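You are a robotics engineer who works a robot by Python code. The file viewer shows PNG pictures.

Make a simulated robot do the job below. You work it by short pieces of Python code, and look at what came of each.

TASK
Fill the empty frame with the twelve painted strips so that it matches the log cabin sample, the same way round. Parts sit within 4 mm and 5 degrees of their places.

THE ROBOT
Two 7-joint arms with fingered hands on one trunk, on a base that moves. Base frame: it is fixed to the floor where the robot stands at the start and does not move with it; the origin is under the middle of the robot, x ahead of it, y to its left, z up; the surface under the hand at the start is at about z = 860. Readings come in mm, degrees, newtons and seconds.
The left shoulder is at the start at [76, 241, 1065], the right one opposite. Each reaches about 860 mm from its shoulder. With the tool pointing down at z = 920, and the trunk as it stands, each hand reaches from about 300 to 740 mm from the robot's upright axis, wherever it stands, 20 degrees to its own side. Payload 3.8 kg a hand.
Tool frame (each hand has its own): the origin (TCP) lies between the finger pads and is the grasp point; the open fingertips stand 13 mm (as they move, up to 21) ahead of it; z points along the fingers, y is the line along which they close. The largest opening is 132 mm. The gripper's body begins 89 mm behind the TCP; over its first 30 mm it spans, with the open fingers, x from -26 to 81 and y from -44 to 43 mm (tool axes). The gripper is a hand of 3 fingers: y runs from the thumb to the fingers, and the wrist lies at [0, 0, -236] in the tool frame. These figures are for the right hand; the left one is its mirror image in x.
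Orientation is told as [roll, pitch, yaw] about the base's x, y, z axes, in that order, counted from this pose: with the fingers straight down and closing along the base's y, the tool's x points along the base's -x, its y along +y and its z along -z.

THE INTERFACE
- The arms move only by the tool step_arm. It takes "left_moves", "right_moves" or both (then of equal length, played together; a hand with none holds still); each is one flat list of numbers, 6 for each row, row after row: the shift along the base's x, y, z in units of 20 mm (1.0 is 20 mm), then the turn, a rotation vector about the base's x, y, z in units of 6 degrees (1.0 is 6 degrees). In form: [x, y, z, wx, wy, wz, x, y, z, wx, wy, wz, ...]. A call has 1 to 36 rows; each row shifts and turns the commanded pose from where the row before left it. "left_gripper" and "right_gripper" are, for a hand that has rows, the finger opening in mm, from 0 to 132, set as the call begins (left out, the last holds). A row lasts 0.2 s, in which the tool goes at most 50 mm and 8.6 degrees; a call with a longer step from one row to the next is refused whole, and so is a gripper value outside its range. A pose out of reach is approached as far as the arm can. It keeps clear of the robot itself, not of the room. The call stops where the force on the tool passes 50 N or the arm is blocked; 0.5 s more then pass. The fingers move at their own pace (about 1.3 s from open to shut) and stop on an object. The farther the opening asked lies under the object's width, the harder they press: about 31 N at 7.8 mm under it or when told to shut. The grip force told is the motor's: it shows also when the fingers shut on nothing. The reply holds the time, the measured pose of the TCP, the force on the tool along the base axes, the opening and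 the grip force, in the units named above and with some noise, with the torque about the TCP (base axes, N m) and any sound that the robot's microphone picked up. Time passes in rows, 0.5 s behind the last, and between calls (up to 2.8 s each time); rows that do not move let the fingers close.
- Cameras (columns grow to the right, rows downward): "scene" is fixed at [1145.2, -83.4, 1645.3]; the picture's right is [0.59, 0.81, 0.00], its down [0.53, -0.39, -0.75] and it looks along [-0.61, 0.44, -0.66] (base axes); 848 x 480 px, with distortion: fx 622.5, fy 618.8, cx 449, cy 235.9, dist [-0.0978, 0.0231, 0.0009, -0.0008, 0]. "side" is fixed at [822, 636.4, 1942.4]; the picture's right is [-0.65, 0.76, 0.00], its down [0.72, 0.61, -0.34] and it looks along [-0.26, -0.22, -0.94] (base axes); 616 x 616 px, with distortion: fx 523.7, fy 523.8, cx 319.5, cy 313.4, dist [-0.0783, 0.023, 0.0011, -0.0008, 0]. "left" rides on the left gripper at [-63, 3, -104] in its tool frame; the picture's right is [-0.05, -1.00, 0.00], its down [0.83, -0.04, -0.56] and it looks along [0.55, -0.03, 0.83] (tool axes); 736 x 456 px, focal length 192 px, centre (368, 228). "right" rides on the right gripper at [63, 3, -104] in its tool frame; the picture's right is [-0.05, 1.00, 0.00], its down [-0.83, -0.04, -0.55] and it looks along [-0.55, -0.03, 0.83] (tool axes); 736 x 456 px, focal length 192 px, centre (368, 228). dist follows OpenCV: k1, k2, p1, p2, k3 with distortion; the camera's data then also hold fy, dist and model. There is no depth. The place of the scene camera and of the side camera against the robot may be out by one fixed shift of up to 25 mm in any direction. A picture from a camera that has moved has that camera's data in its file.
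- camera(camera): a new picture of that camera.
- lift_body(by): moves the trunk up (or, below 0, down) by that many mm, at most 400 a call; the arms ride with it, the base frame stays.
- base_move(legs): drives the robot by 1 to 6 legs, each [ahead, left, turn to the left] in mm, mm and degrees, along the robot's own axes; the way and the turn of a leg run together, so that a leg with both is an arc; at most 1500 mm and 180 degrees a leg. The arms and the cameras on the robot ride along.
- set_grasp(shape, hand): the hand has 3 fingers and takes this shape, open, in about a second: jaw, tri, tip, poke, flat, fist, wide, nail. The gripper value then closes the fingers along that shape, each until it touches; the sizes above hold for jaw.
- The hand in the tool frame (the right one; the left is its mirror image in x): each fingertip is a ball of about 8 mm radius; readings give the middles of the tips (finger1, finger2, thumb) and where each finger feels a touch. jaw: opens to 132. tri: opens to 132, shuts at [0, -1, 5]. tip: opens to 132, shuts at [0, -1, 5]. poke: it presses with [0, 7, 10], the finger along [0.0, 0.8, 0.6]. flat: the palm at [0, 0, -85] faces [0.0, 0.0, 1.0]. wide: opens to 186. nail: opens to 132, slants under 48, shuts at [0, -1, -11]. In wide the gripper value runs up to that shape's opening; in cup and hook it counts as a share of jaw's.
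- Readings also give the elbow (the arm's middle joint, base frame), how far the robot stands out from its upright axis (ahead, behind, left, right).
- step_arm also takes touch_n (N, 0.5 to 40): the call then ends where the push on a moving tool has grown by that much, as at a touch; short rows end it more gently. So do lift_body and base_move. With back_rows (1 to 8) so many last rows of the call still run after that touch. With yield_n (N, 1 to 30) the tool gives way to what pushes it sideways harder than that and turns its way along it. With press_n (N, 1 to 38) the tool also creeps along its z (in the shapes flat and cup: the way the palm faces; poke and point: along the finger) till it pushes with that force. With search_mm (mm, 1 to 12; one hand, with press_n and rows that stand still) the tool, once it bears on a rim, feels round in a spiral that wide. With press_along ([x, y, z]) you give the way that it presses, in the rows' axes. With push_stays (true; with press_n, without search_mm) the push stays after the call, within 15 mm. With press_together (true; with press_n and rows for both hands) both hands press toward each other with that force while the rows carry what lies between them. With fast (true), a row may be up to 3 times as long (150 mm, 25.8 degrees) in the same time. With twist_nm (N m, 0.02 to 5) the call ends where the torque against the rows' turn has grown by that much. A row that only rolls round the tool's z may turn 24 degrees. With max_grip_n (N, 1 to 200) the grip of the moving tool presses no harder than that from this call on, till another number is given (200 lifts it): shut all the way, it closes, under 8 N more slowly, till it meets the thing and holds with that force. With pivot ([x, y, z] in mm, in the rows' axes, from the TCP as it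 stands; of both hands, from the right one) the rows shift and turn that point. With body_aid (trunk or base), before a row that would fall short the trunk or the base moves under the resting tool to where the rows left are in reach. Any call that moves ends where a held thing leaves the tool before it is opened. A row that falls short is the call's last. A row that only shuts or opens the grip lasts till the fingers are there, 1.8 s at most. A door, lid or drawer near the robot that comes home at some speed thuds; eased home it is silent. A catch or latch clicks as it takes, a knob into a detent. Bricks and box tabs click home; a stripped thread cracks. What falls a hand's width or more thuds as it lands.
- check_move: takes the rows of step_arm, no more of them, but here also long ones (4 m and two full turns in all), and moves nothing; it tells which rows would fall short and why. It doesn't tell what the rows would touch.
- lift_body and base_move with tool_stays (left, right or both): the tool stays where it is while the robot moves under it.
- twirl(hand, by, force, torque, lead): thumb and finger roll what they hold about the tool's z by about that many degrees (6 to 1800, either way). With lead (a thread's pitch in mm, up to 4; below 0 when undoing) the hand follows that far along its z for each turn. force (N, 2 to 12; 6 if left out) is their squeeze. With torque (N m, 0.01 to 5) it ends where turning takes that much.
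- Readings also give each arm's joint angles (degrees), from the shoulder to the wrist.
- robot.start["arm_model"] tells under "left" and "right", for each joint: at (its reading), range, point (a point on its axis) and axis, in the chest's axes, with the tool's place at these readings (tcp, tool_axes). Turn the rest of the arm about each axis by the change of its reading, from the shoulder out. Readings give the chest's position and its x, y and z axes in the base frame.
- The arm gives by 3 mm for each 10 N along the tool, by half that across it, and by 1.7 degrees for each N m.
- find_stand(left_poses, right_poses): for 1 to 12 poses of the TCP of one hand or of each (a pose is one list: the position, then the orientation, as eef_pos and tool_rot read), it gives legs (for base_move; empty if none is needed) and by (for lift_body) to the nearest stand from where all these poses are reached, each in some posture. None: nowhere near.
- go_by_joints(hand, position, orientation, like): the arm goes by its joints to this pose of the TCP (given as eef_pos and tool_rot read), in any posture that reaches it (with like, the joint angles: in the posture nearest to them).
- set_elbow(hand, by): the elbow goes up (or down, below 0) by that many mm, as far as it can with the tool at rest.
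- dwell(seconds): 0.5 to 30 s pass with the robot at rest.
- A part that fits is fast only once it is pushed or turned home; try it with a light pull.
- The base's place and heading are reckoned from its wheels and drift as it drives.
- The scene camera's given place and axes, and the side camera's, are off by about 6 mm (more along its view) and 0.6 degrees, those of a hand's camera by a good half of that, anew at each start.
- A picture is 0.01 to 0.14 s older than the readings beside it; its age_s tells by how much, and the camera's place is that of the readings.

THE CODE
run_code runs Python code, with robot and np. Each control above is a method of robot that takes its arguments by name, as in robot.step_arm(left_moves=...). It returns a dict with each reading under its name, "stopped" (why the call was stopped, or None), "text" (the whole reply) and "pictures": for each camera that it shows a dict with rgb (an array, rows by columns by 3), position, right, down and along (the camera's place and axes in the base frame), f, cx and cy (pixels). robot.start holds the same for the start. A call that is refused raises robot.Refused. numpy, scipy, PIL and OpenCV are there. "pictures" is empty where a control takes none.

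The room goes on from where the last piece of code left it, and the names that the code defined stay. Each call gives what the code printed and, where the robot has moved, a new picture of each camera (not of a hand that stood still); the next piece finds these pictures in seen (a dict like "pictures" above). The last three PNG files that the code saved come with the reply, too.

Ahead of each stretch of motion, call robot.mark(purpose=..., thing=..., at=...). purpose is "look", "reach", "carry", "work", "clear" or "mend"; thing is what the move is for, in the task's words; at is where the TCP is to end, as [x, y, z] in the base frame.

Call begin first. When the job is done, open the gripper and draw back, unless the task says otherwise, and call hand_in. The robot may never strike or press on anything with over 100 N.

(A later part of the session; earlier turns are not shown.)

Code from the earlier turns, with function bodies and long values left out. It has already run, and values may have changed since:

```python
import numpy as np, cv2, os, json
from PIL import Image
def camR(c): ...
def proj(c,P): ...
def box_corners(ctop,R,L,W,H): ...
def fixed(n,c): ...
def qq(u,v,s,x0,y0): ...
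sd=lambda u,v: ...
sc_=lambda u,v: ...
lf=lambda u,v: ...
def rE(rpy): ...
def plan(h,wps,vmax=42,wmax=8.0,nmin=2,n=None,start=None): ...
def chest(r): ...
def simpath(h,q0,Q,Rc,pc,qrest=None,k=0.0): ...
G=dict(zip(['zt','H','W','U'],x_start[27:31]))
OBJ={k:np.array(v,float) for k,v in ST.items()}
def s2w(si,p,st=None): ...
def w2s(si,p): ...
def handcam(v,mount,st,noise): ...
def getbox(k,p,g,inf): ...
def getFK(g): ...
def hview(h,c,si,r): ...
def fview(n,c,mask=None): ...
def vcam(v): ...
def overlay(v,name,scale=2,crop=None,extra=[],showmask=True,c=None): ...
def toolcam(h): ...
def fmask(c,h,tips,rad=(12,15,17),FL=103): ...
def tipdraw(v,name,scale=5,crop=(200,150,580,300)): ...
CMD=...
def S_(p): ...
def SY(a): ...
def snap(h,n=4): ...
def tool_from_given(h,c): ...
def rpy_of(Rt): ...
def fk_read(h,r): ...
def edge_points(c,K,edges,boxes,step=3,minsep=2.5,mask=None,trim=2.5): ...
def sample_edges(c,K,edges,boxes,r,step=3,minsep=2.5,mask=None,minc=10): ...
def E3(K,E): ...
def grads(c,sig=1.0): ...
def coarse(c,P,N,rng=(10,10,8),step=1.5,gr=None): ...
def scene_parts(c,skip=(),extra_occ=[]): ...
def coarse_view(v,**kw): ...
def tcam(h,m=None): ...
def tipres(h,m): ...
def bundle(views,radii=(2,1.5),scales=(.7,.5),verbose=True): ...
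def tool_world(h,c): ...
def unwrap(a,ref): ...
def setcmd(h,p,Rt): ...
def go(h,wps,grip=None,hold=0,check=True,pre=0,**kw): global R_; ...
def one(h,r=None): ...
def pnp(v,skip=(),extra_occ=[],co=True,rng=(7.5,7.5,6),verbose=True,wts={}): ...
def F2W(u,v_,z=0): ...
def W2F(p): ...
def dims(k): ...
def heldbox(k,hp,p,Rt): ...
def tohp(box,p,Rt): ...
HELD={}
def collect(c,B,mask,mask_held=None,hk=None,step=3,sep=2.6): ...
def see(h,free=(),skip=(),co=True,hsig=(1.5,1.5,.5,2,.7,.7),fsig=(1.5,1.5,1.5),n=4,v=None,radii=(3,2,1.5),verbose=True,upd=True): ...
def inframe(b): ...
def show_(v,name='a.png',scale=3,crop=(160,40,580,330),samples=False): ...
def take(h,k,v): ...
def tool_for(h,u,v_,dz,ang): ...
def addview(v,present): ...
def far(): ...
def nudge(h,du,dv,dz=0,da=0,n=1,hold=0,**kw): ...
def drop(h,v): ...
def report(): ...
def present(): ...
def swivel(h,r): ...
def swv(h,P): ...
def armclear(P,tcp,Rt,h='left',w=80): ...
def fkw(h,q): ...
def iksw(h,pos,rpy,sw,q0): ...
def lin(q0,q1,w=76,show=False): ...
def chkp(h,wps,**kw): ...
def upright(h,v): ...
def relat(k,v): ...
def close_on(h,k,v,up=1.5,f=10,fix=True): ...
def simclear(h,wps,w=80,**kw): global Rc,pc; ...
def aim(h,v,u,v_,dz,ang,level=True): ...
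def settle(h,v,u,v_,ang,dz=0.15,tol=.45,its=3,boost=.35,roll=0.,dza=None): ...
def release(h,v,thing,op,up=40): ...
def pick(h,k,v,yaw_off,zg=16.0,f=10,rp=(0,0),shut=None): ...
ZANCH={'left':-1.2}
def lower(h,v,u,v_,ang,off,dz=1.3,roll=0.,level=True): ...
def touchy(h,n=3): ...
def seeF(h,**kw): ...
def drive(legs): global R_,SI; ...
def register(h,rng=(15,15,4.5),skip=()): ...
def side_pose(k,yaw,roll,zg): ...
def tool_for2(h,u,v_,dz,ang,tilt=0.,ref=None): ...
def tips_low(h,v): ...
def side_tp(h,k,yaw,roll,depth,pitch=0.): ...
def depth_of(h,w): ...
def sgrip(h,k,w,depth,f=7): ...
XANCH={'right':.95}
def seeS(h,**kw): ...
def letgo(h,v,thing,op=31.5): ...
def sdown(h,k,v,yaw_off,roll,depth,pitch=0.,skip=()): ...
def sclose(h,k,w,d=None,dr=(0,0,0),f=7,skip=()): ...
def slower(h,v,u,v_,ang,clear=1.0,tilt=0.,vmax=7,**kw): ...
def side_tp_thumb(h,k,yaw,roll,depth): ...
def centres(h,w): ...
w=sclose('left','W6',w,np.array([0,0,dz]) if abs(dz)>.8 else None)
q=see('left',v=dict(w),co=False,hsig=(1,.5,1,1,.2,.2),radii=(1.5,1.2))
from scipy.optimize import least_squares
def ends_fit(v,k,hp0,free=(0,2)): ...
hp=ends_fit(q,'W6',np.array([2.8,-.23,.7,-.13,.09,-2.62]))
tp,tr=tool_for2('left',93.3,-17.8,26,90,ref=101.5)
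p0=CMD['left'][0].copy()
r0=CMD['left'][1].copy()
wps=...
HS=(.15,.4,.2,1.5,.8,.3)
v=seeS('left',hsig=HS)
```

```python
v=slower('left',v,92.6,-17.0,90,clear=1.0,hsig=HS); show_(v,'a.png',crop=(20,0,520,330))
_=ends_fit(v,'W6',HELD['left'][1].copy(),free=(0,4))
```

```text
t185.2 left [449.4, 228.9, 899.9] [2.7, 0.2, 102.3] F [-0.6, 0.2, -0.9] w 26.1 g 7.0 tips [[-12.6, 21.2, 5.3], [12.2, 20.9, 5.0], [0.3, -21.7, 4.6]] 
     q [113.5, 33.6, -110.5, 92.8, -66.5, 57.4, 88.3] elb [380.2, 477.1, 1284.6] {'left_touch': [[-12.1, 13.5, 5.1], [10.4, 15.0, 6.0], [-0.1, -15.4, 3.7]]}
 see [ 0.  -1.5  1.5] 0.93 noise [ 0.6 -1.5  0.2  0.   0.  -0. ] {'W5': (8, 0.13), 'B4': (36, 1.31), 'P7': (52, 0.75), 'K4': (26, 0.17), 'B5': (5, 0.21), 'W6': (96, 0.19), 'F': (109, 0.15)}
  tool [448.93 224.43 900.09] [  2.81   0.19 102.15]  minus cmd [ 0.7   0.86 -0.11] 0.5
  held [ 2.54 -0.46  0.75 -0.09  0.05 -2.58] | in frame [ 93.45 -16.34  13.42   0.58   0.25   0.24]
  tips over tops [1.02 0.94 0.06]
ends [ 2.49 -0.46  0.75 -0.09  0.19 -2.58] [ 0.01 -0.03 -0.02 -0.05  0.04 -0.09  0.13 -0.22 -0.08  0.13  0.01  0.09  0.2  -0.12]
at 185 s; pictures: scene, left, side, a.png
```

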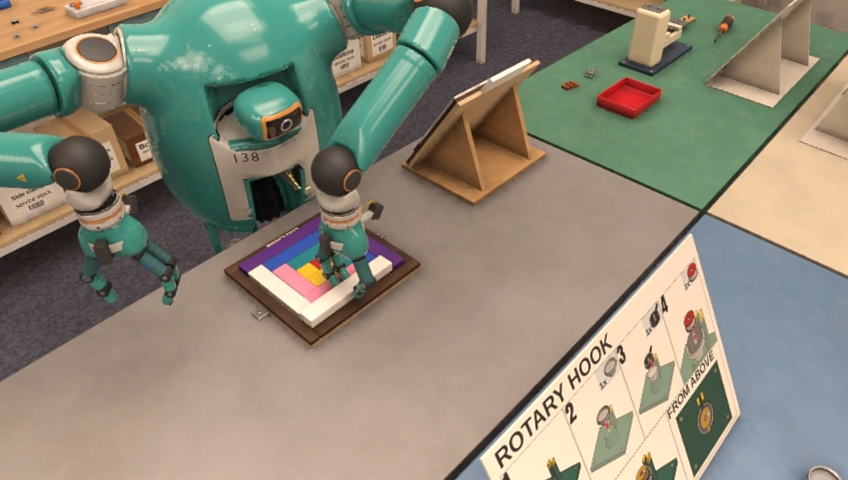

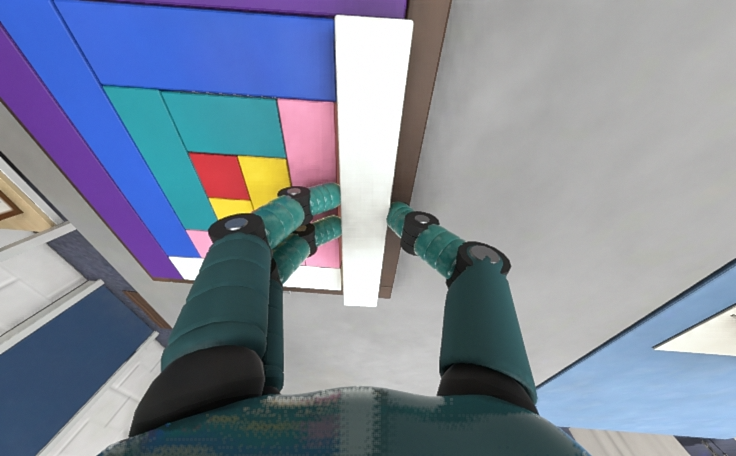

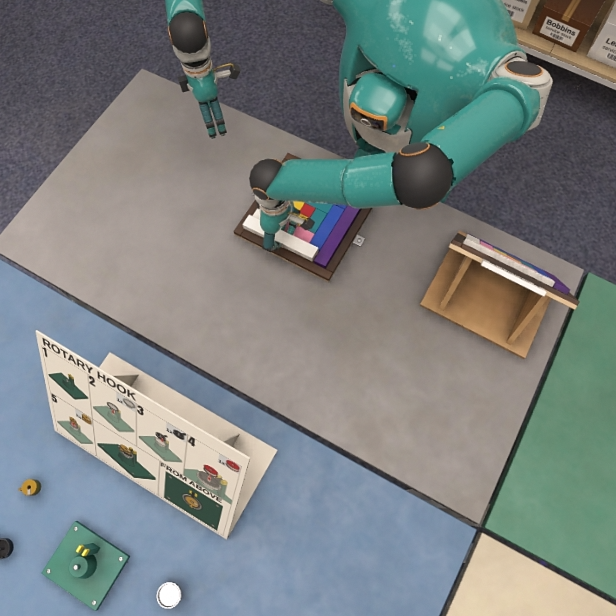

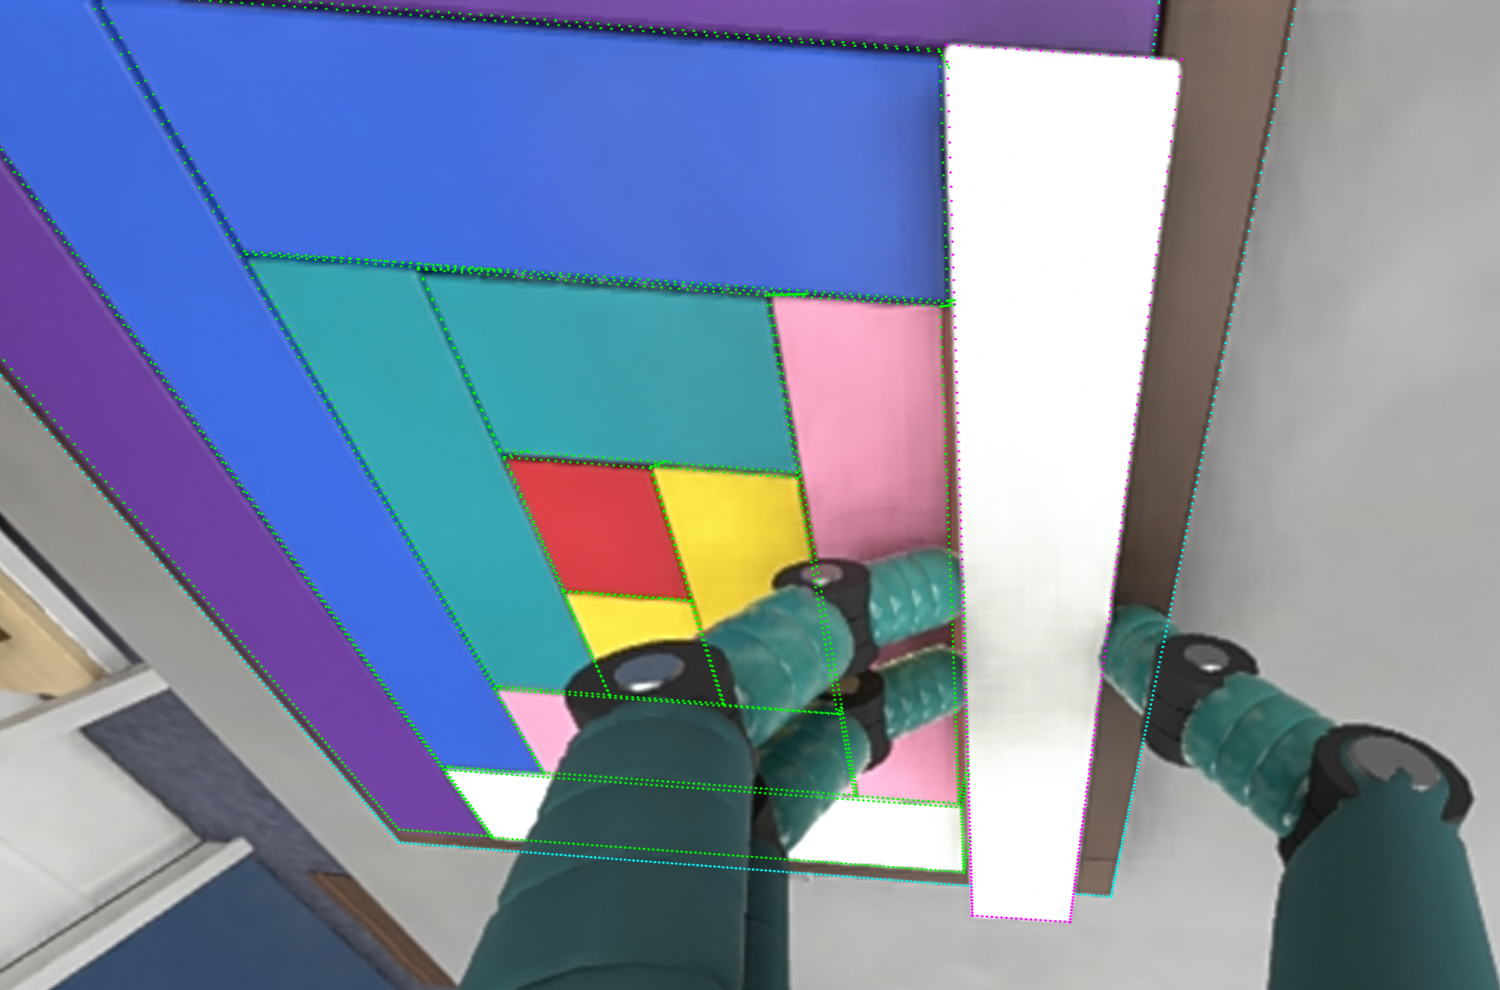

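```python
upright('left',v); nudge('left',-4.4,1.1,-.1,da=-.45,n=2,hold=1); one('left')
v=seeS('left',hsig=HS); print(tips_low('left',v)); show_(v,'a.png',crop=(20,0,520,330))
_=ends_fit(v,'W6',HELD['left'][1].copy(),free=(0,4))
```

```text
t186.1 left [445.9, 228.3, 901.2] [2.8, 0.2, 101.9] F [1.5, 0.0, -0.5] w 26.1 g 6.4 tips [[-11.8, 20.0, 5.0], [11.6, 20.5, 4.8], [0.3, -21.7, 4.6]] 
     q [113.8, 33.6, -110.6, 93.8, -66.9, 57.0, 88.8] elb [381.6, 476.5, 1287.7] {'left_touch': [[-12.2, 14.7, 6.1], [11.2, 14.5, 5.2], [0.0, -14.8, 3.8]]}
 see [-1.5  0.   1.5] 0.9 noise [ 1.7 -1.7  1.2 -0.1 -0.1 -0. ] {'P6': (4, 0.67), 'W5': (9, 0.11), 'B4': (13, 0.34), 'P7': (51, 0.3), 'B5': (6, 0.04), 'W6': (93, 0.28), 'F': (106, 0.17)}
  tool [444.7  223.32 899.28] [  2.87   0.38 101.58]  minus cmd [ 0.3  -1.31 -0.71] -0.13
  held [ 2.47 -0.57  0.65  0.04 -0.18 -2.61] | in frame [ 89.18 -16.53  12.73   0.12   0.2    0.26]
[ 0.27  0.11 -0.76]
ends [ 2.56 -0.57  0.65  0.04  0.2  -2.61] [ 0.02 -0.13 -0.05 -0.11 -0.04  0.09  0.24 -0.06  0.14  0.05  0.05 -0.07 -0.11 -0.01]
at 186 s; pictures: scene, left, side, a.png
```

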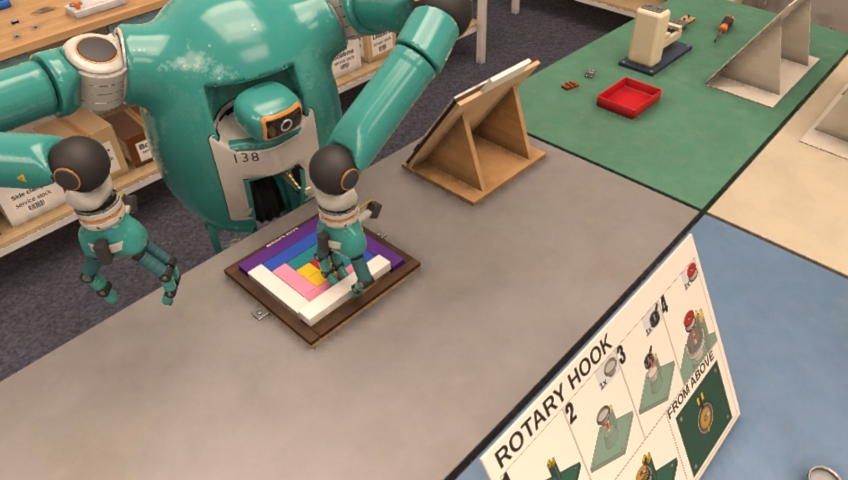

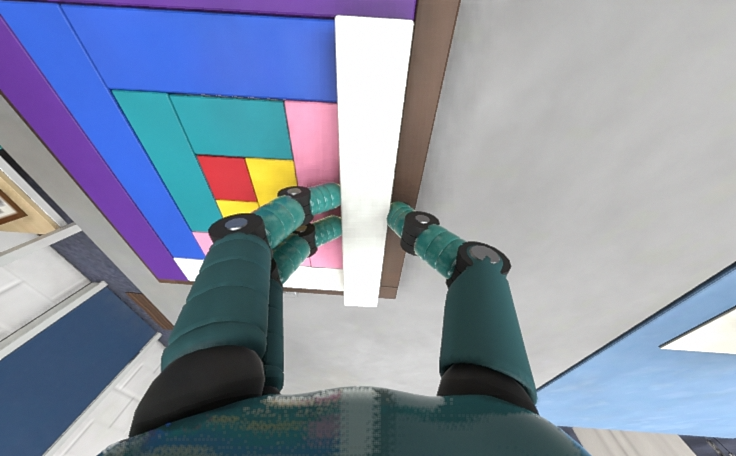

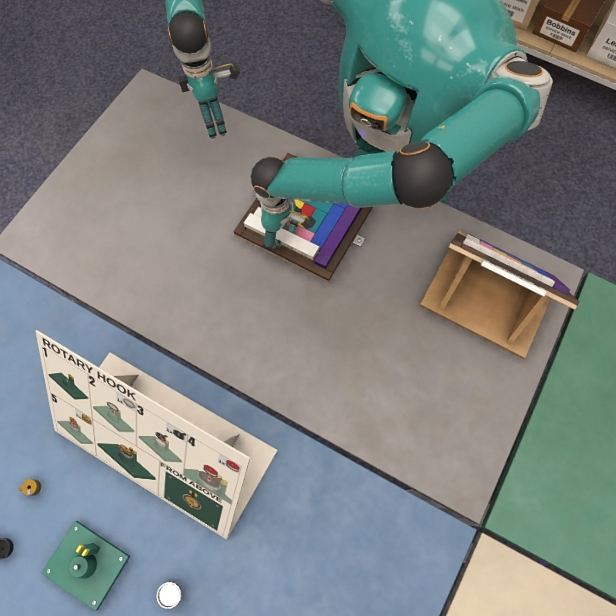

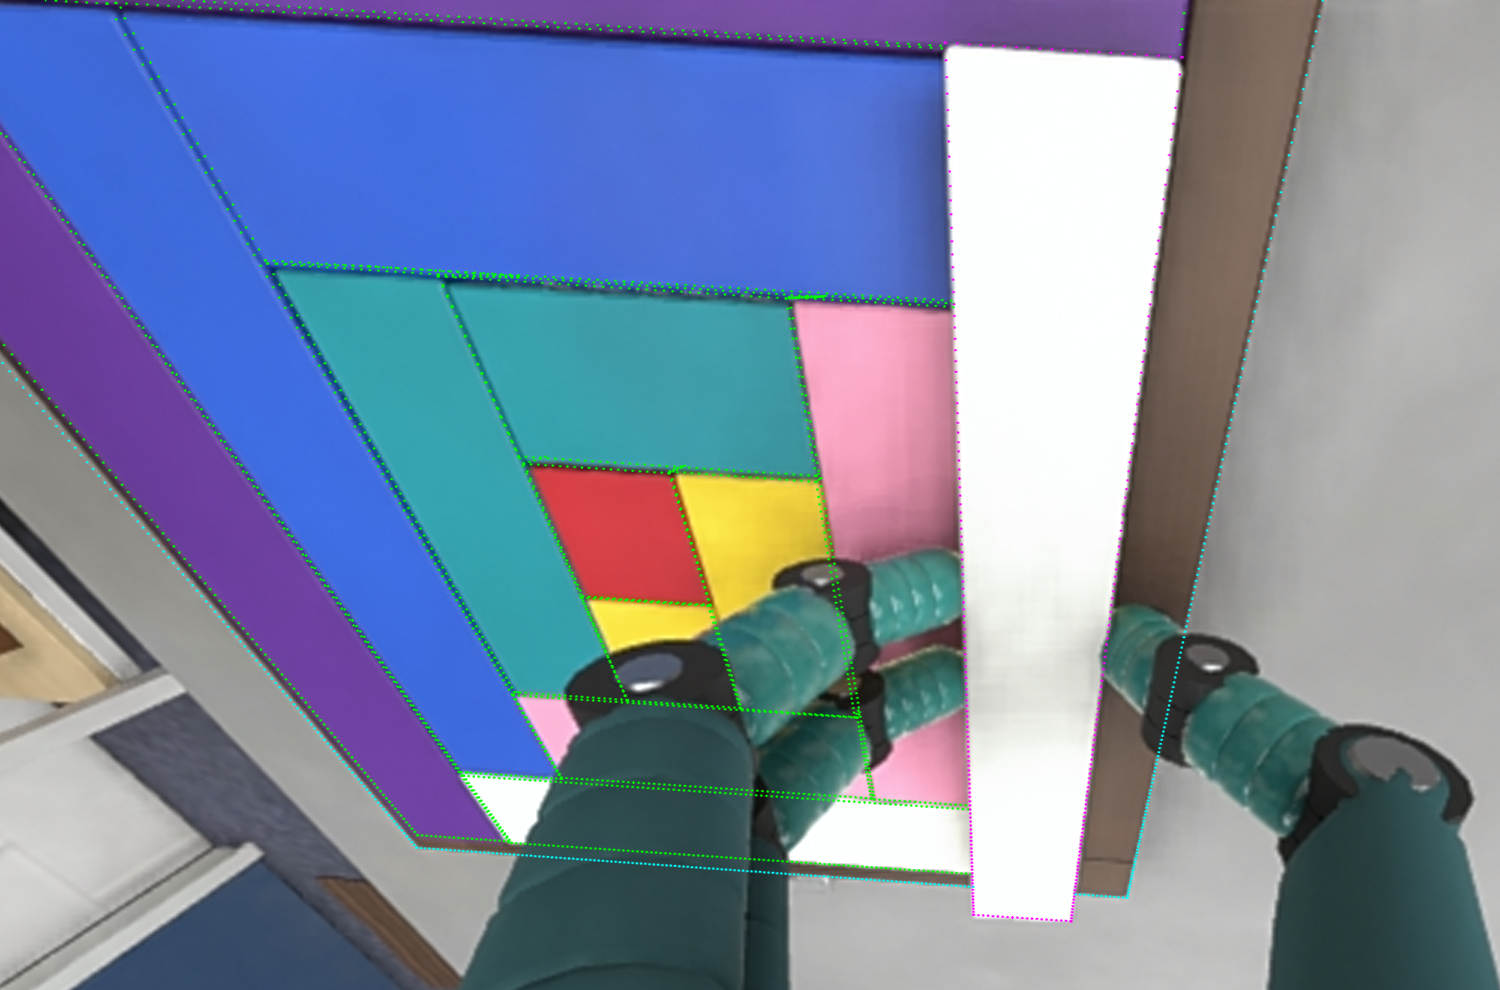

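```python
def ray(c,uv):
    R=camR(c); d=R.T@np.array([(uv[0]-c['cx'])/c['f'],(uv[1]-c['cy'])/c['f'],1.]); return d
def onplane(c,uv,z):
    d=ray(c,uv); return c['position']+d*(z-c['position'][2])/d[2]
def seamgap(v,cols=(200,240,280,300,320,328),r=(0,30)):
    c=v['cam']; g=c['imf'].mean(2); zt=G['zt']+G['df']+G['H']; out=[]
    for col in cols:
        p=g[r[0]:r[1],col-2:col+3].mean(1); i=int(p.argmin()); d=np.diff(p)
        a=i-3+int(d[max(i-3,0):i].argmin()) if i>=3 else 0; b=i+int(d[i:i+4].argmax())
        def cen(j,s):
            jj=np.arange(max(j-1,0),j+2); ww=np.clip(s*d[jj],0,None); return r[0]+.5+(jj*ww).sum()/ww.sum()
        out.append([col,*W2F(onplane(c,(col,cen(a,-1)),zt))[:2],W2F(onplane(c,(col,cen(b,1)),zt))[1]])
    return np.array(out).round(2)
c=v['cam']; P=F2W(50,60,885.9); print('check',onplane(c,proj(c,P[None])[0],885.9)-P)
print(seamgap(v)); K=box_corners(*v['B']['W6']); print(np.array([W2F(p)[:2] for p in K]).round(2))
show_(v,'a.png',scale=10,crop=(290,0,430,50))
```

```text
check [-0.  0.  0.]
[[200.    15.86  74.7   73.82]
 [240.    32.62  74.62  73.81]
 [280.    49.4   74.7   73.93]
 [300.    57.77  74.77  73.96]
 [320.    66.12  74.84  73.97]
 [328.    69.46  74.84  73.96]]
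[[ 103.89 -105.86]
 [ 103.51   72.86]
 [  74.47   72.8 ]
 [  74.85 -105.92]
 [ 103.81 -105.92]
 [ 103.43   72.8 ]
 [  74.39   72.74]
 [  74.77 -105.98]]
at 186 s; pictures: a.png
```

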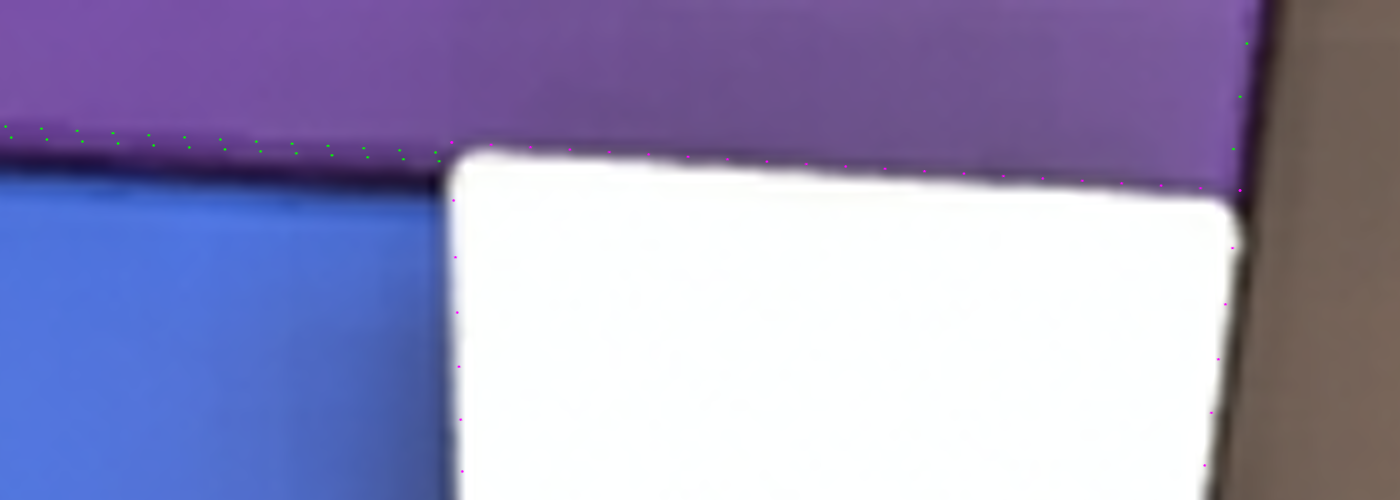

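```python
upright('left',v); nudge('left',0,1.4,0,n=1,hold=1); one('left')
v=seeS('left',hsig=HS); print(tips_low('left',v))
print(seamgap(v)); K=box_corners(*v['B']['W6']); print(np.array([W2F(p)[:2] for p in K]).round(2))
_=ends_fit(v,'W6',HELD['left'][1].copy(),free=(0,4))
show_(v,'b.png',scale=10,crop=(290,0,430,50)); show_(v,'a.png',crop=(20,0,520,330))
```

```text
t186.6 left [445.3, 230.2, 900.6] [2.8, 0.2, 101.9] F [1.7, -1.4, 0.2] w 26.1 g 6.5 tips [[-12.2, 20.9, 4.4], [11.6, 20.5, 4.8], [0.3, -21.7, 4.6]] 
     q [113.8, 33.9, -110.7, 94.2, -67.0, 56.9, 88.8] elb [378.8, 478.1, 1289.9] {'left_touch': [[-11.8, 14.4, 7.4], [11.9, 14.6, 4.5], [-0.1, -14.9, 4.3]]}
 see [ 0.  -1.5  1.5] 0.9 noise [ 0.2 -1.6  0.3 -0.   0.  -0. ] {'P6': (13, 0.19), 'W5': (8, 0.11), 'P7': (49, 1.32), 'B5': (16, 0.12), 'W6': (115, 0.22), 'F': (109, 0.15)}
  tool [443.94 225.71 900.12] [  2.82   0.25 101.62]  minus cmd [-0.48  1.02  0.84] 0.05
  held [ 2.61 -0.49  0.74  0.    0.42 -2.61] | in frame [ 88.83 -14.17  13.47   0.16   0.67   0.21]
[1.06 0.96 0.09]
[[200.    13.96  75.33  74.64]
 [240.    31.18  75.49  74.69]
 [280.    48.33  75.68  74.78]
 [300.    56.85  75.59  74.89]
 [320.    65.38  75.64  74.93]
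 [328.    68.8   75.78  74.88]]
[[ 103.6  -103.48]
 [ 103.09   75.22]
 [  74.05   75.14]
 [  74.56 -103.56]
 [ 103.54 -103.68]
 [ 103.03   75.02]
 [  73.99   74.94]
 [  74.5  -103.76]]
ends [ 2.56 -0.49  0.74  0.    0.59 -2.61] [-0.02  0.05 -0.09 -0.03 -0.03  0.02  0.1   0.04 -0.29 -0.18  0.03  0.24  0.07  0.1 ]
at 187 s; pictures: scene, side, b.png, a.png
```

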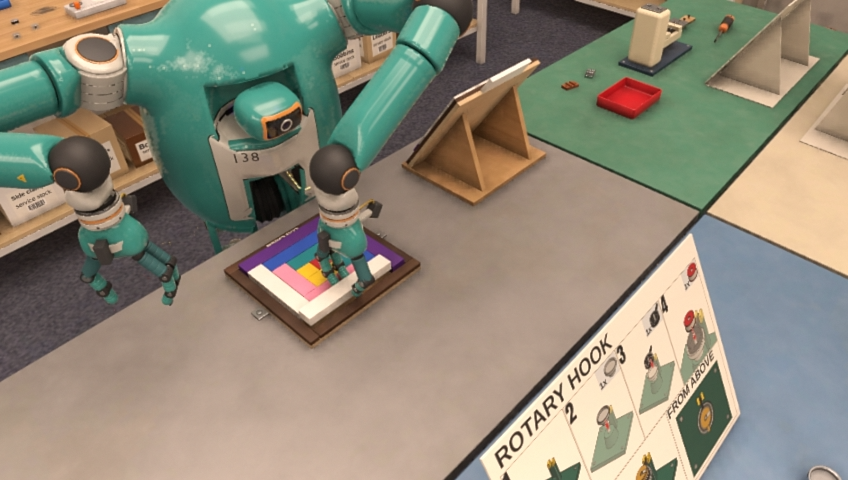

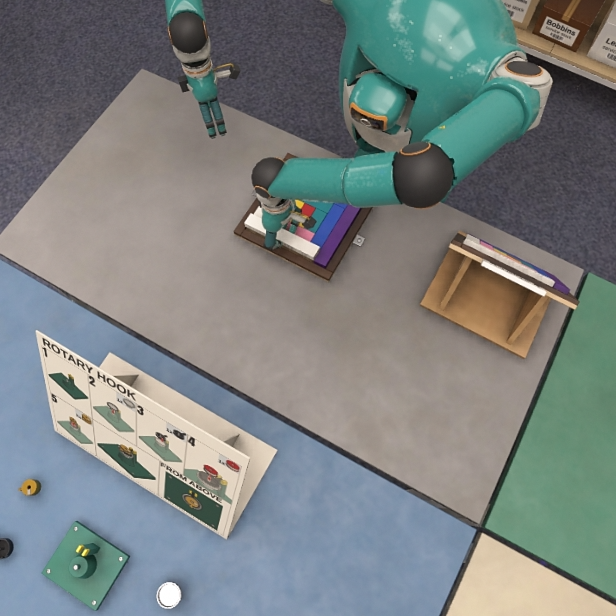

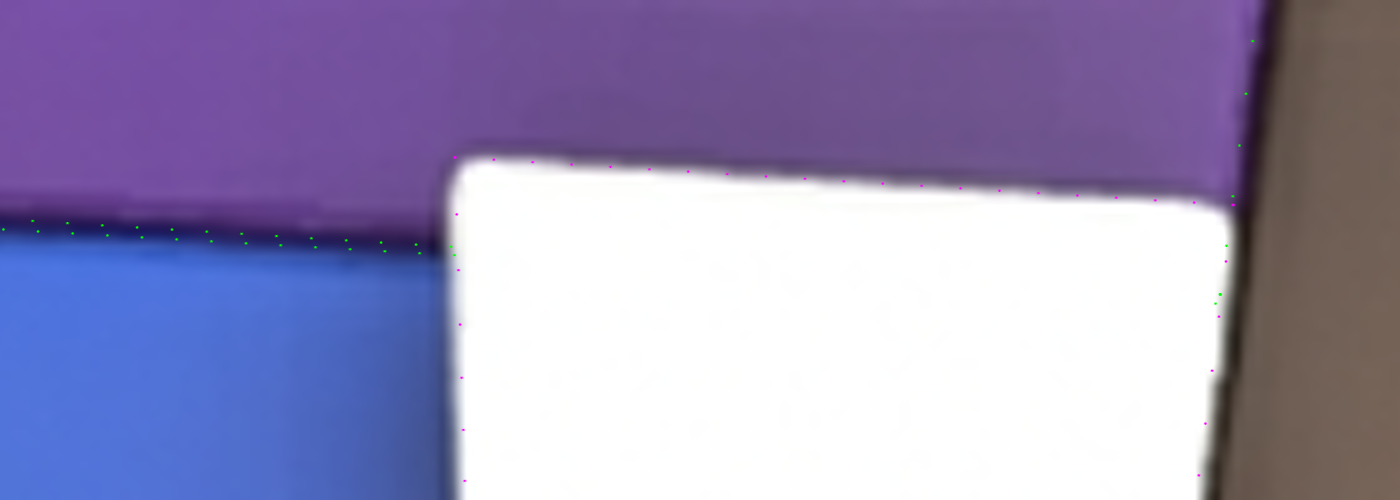

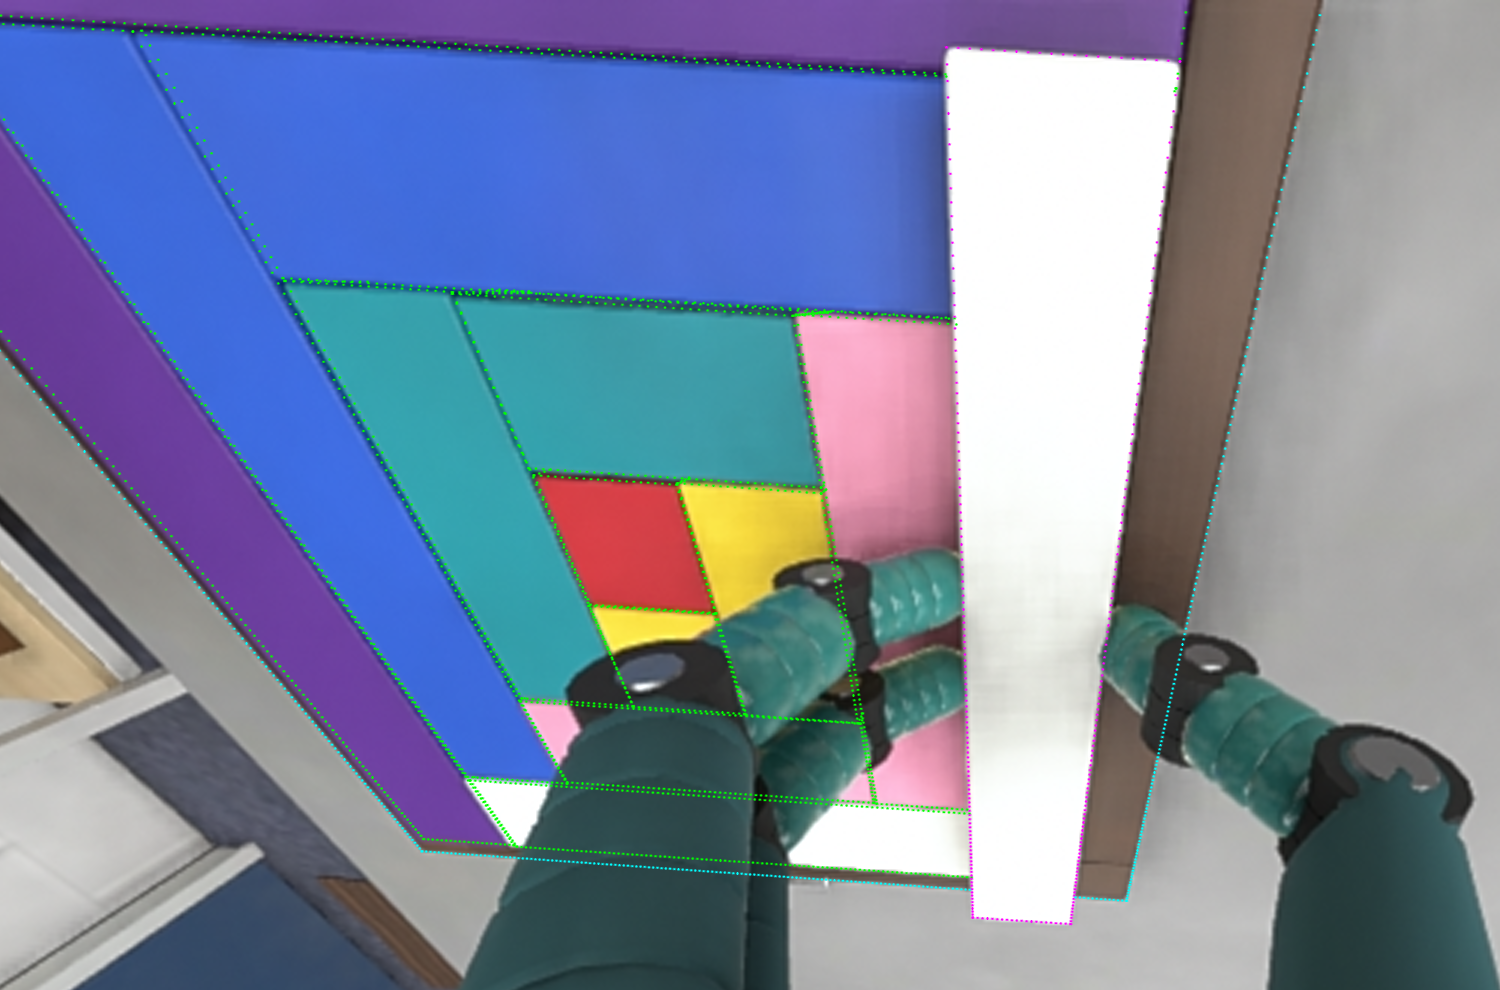

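```python
w=letgo('left',v,'long white strip',op=31.5); show_(w,'a.png',crop=(20,0,520,330))
```

```text
t187.6 left [445.2, 229.0, 901.0] [2.8, 0.2, 101.9] F [-0.1, 0.7, 0.4] w 29.5 g 0.0 tips [[-12.1, 23.1, 5.3], [12.5, 23.9, 5.0], [-0.1, -23.9, 4.2]] 
     q [113.8, 33.9, -110.6, 94.3, -66.9, 57.0, 88.8] elb [378.8, 478.1, 1289.9] {'left_touch': [[-13.2, 22.3, 15.6], None, None]}
 see [-1.5  3.   1.5] 0.82 noise [0.2 1.1 2.9 0.  0.3 0. ] {'P6': (10, 0.24), 'W5': (10, 0.18), 'W6': (18, 0.17), 'B4': (11, 0.41), 'P7': (49, 0.14), 'B5': (4, 0.78), 'F': (77, 0.1)}
  tool [443.63 224.48 899.24] [  2.61   0.12 101.71]  minus cmd [-0.31 -1.23 -0.88] 0.08
   Y1 off u,v [-0.4   0.47] deg 0.27
   Y2 off u,v [-0.77  0.17] deg -0.24
   T2 off u,v [-0.47  0.38] deg 0.06
   T3 off u,v [0.53 0.6 ] deg -0.01
   K3 off u,v [-0.2   0.67] deg 0.25
   K4 off u,v [-0.47  0.67] deg 0.29
   B4 off u,v [0.38 0.43] deg 0.3
   B5 off u,v [ 0.17 -0.07] deg 0.26
   W5 off u,v [ 0.6 -0.3] deg 0.25
   W6 off u,v [-0.8  0.1] deg 0.43
   P6 off u,v [ 0.01 -0.02] deg 0.09
   P7 off u,v [ 0.49 -0.  ] deg 0.24
   R1 off u,v [-0.   -0.12] deg 0.1
at 188 s; pictures: scene, left, side, a.png
```

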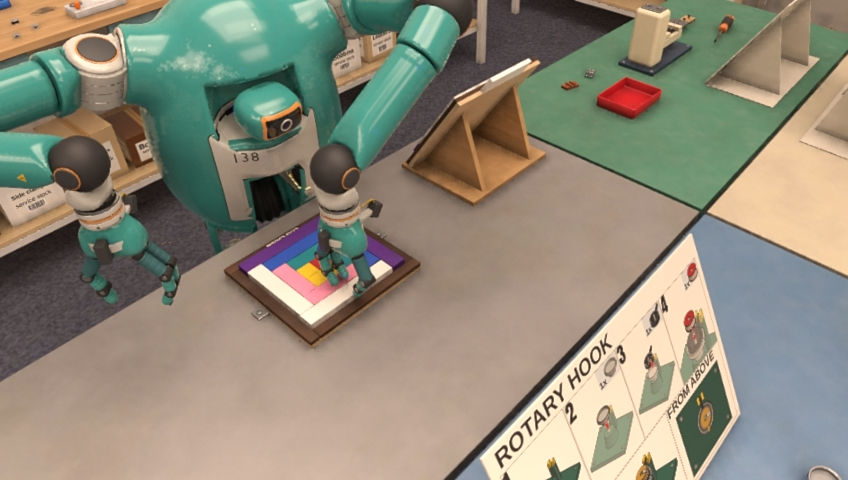

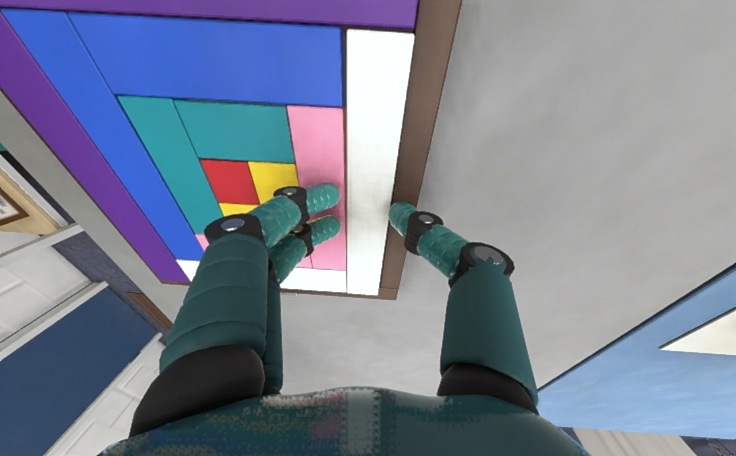

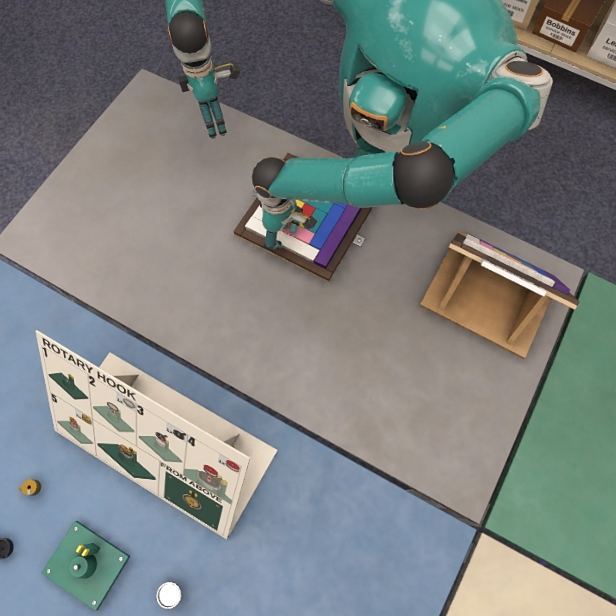

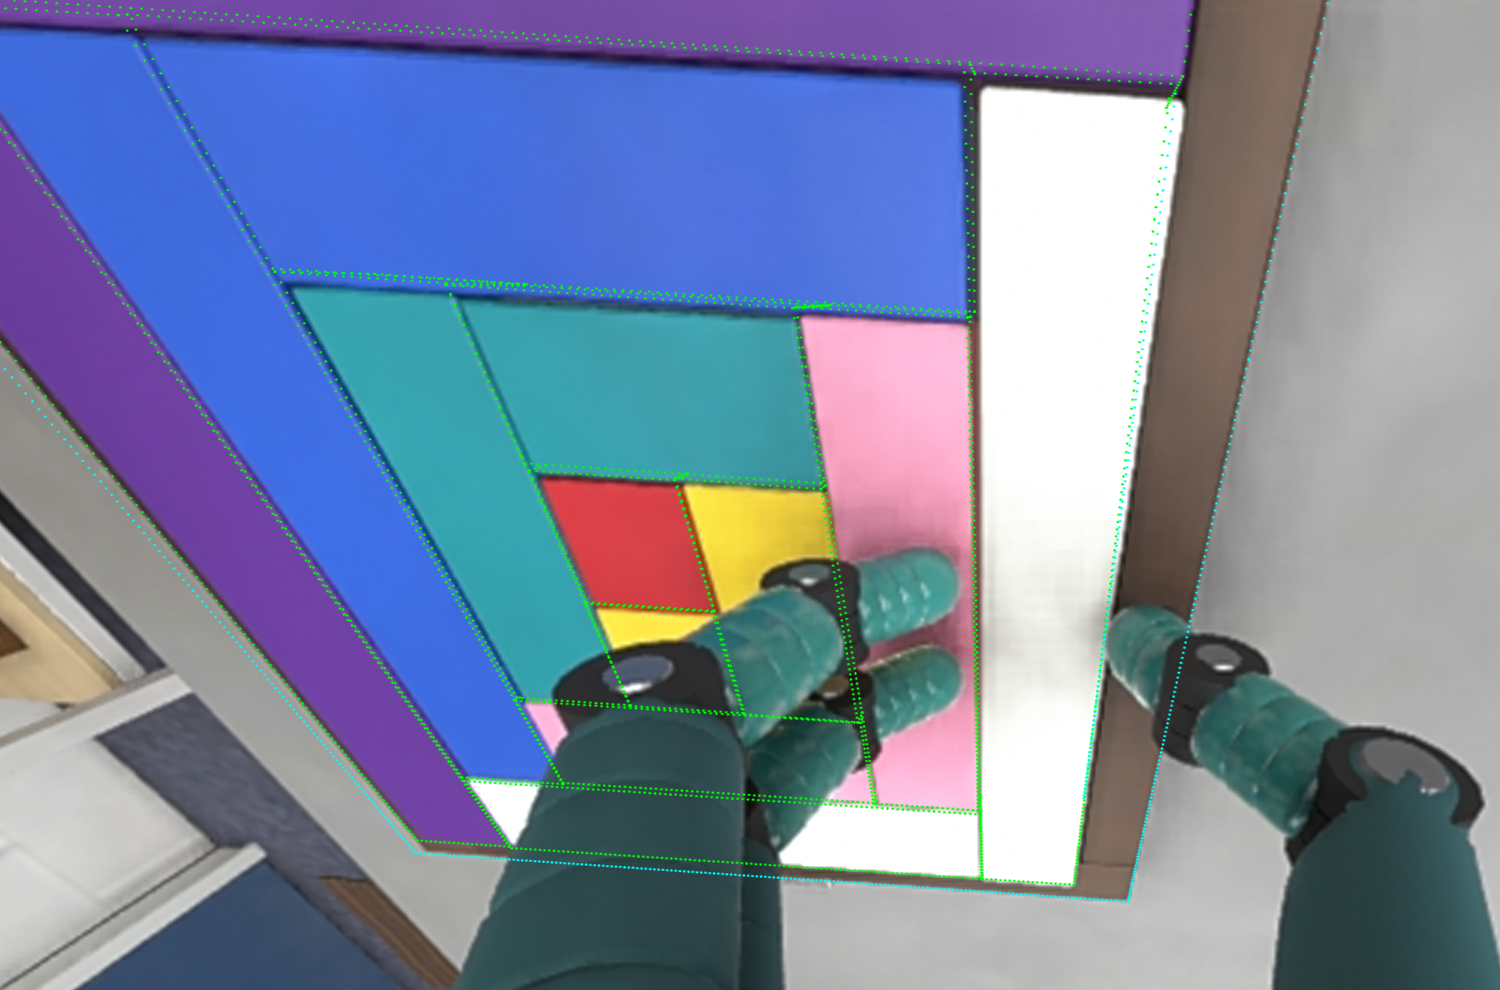

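```python
CMD['left']=[np.array([443.94,225.71,900.12]),np.array([2.8,.25,101.62])]
p0=CMD['left'][0].copy(); r0=CMD['left'][1].copy()
pe=F2W(70,165,1010); re=np.array([0,0,101.5])
wps=[(p0+[0,0,30],r0),(np.r_[(p0*.7+pe*.3)[:2],980],r0*.6+re*.4),(pe,re)]
print(chkp('left',wps)); assert simclear('left',wps,w=132)>35
robot.mark(purpose='clear',thing='finished frame',at=[round(a) for a in S_(pe)])
go('left',wps,grip=110,vmax=30); one('left')
OBJ['W6']=np.r_[F2W(90.3,-14.6)[:2],G['fa']+90.1]
vf=see('left',n=8,upd=False); show_(vf,'a.png',scale=5,crop=(170,90,470,350))
Image.fromarray(cv2.resize(vf['cam']['imf'].clip(0,255).astype('uint8')[90:350,170:470],None,fx=5,fy=5,interpolation=cv2.INTER_CUBIC)).save('b.png')
```

```text
every row is in reach
 sim: min clear [146 173 127 138  90] end q [ 127.   70. -114.  125.  -69.   64.   86.] sw 31.9 err 0.0
t190.1 left [389.9, 399.0, 1010.2] [0.0, -0.3, 101.9] F [0.8, -0.5, -0.5] w 109.8 g 0.0 tips [[-11.8, 62.6, 4.4], [12.0, 63.7, 4.8], [-0.9, -64.3, 3.7]] 
     q [128.5, 70.5, -114.2, 125.6, -68.9, 64.9, 85.7] elb [286.4, 651.6, 1364.0] {}
 see [-1.5 -1.5  1.5] 0.97 noise [ 1.6 -0.8 -0.7  0.   0.   0. ] {'P6': (37, 0.27), 'W6': (23, 0.24), 'F': (81, 0.11)}
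  tool [ 389.45  396.58 1012.23] [  0.16  -0.3  101.62]  minus cmd [-1.34  1.5   2.23] 0.12
at 190 s; pictures: scene, left, side, a.png, b.png
```

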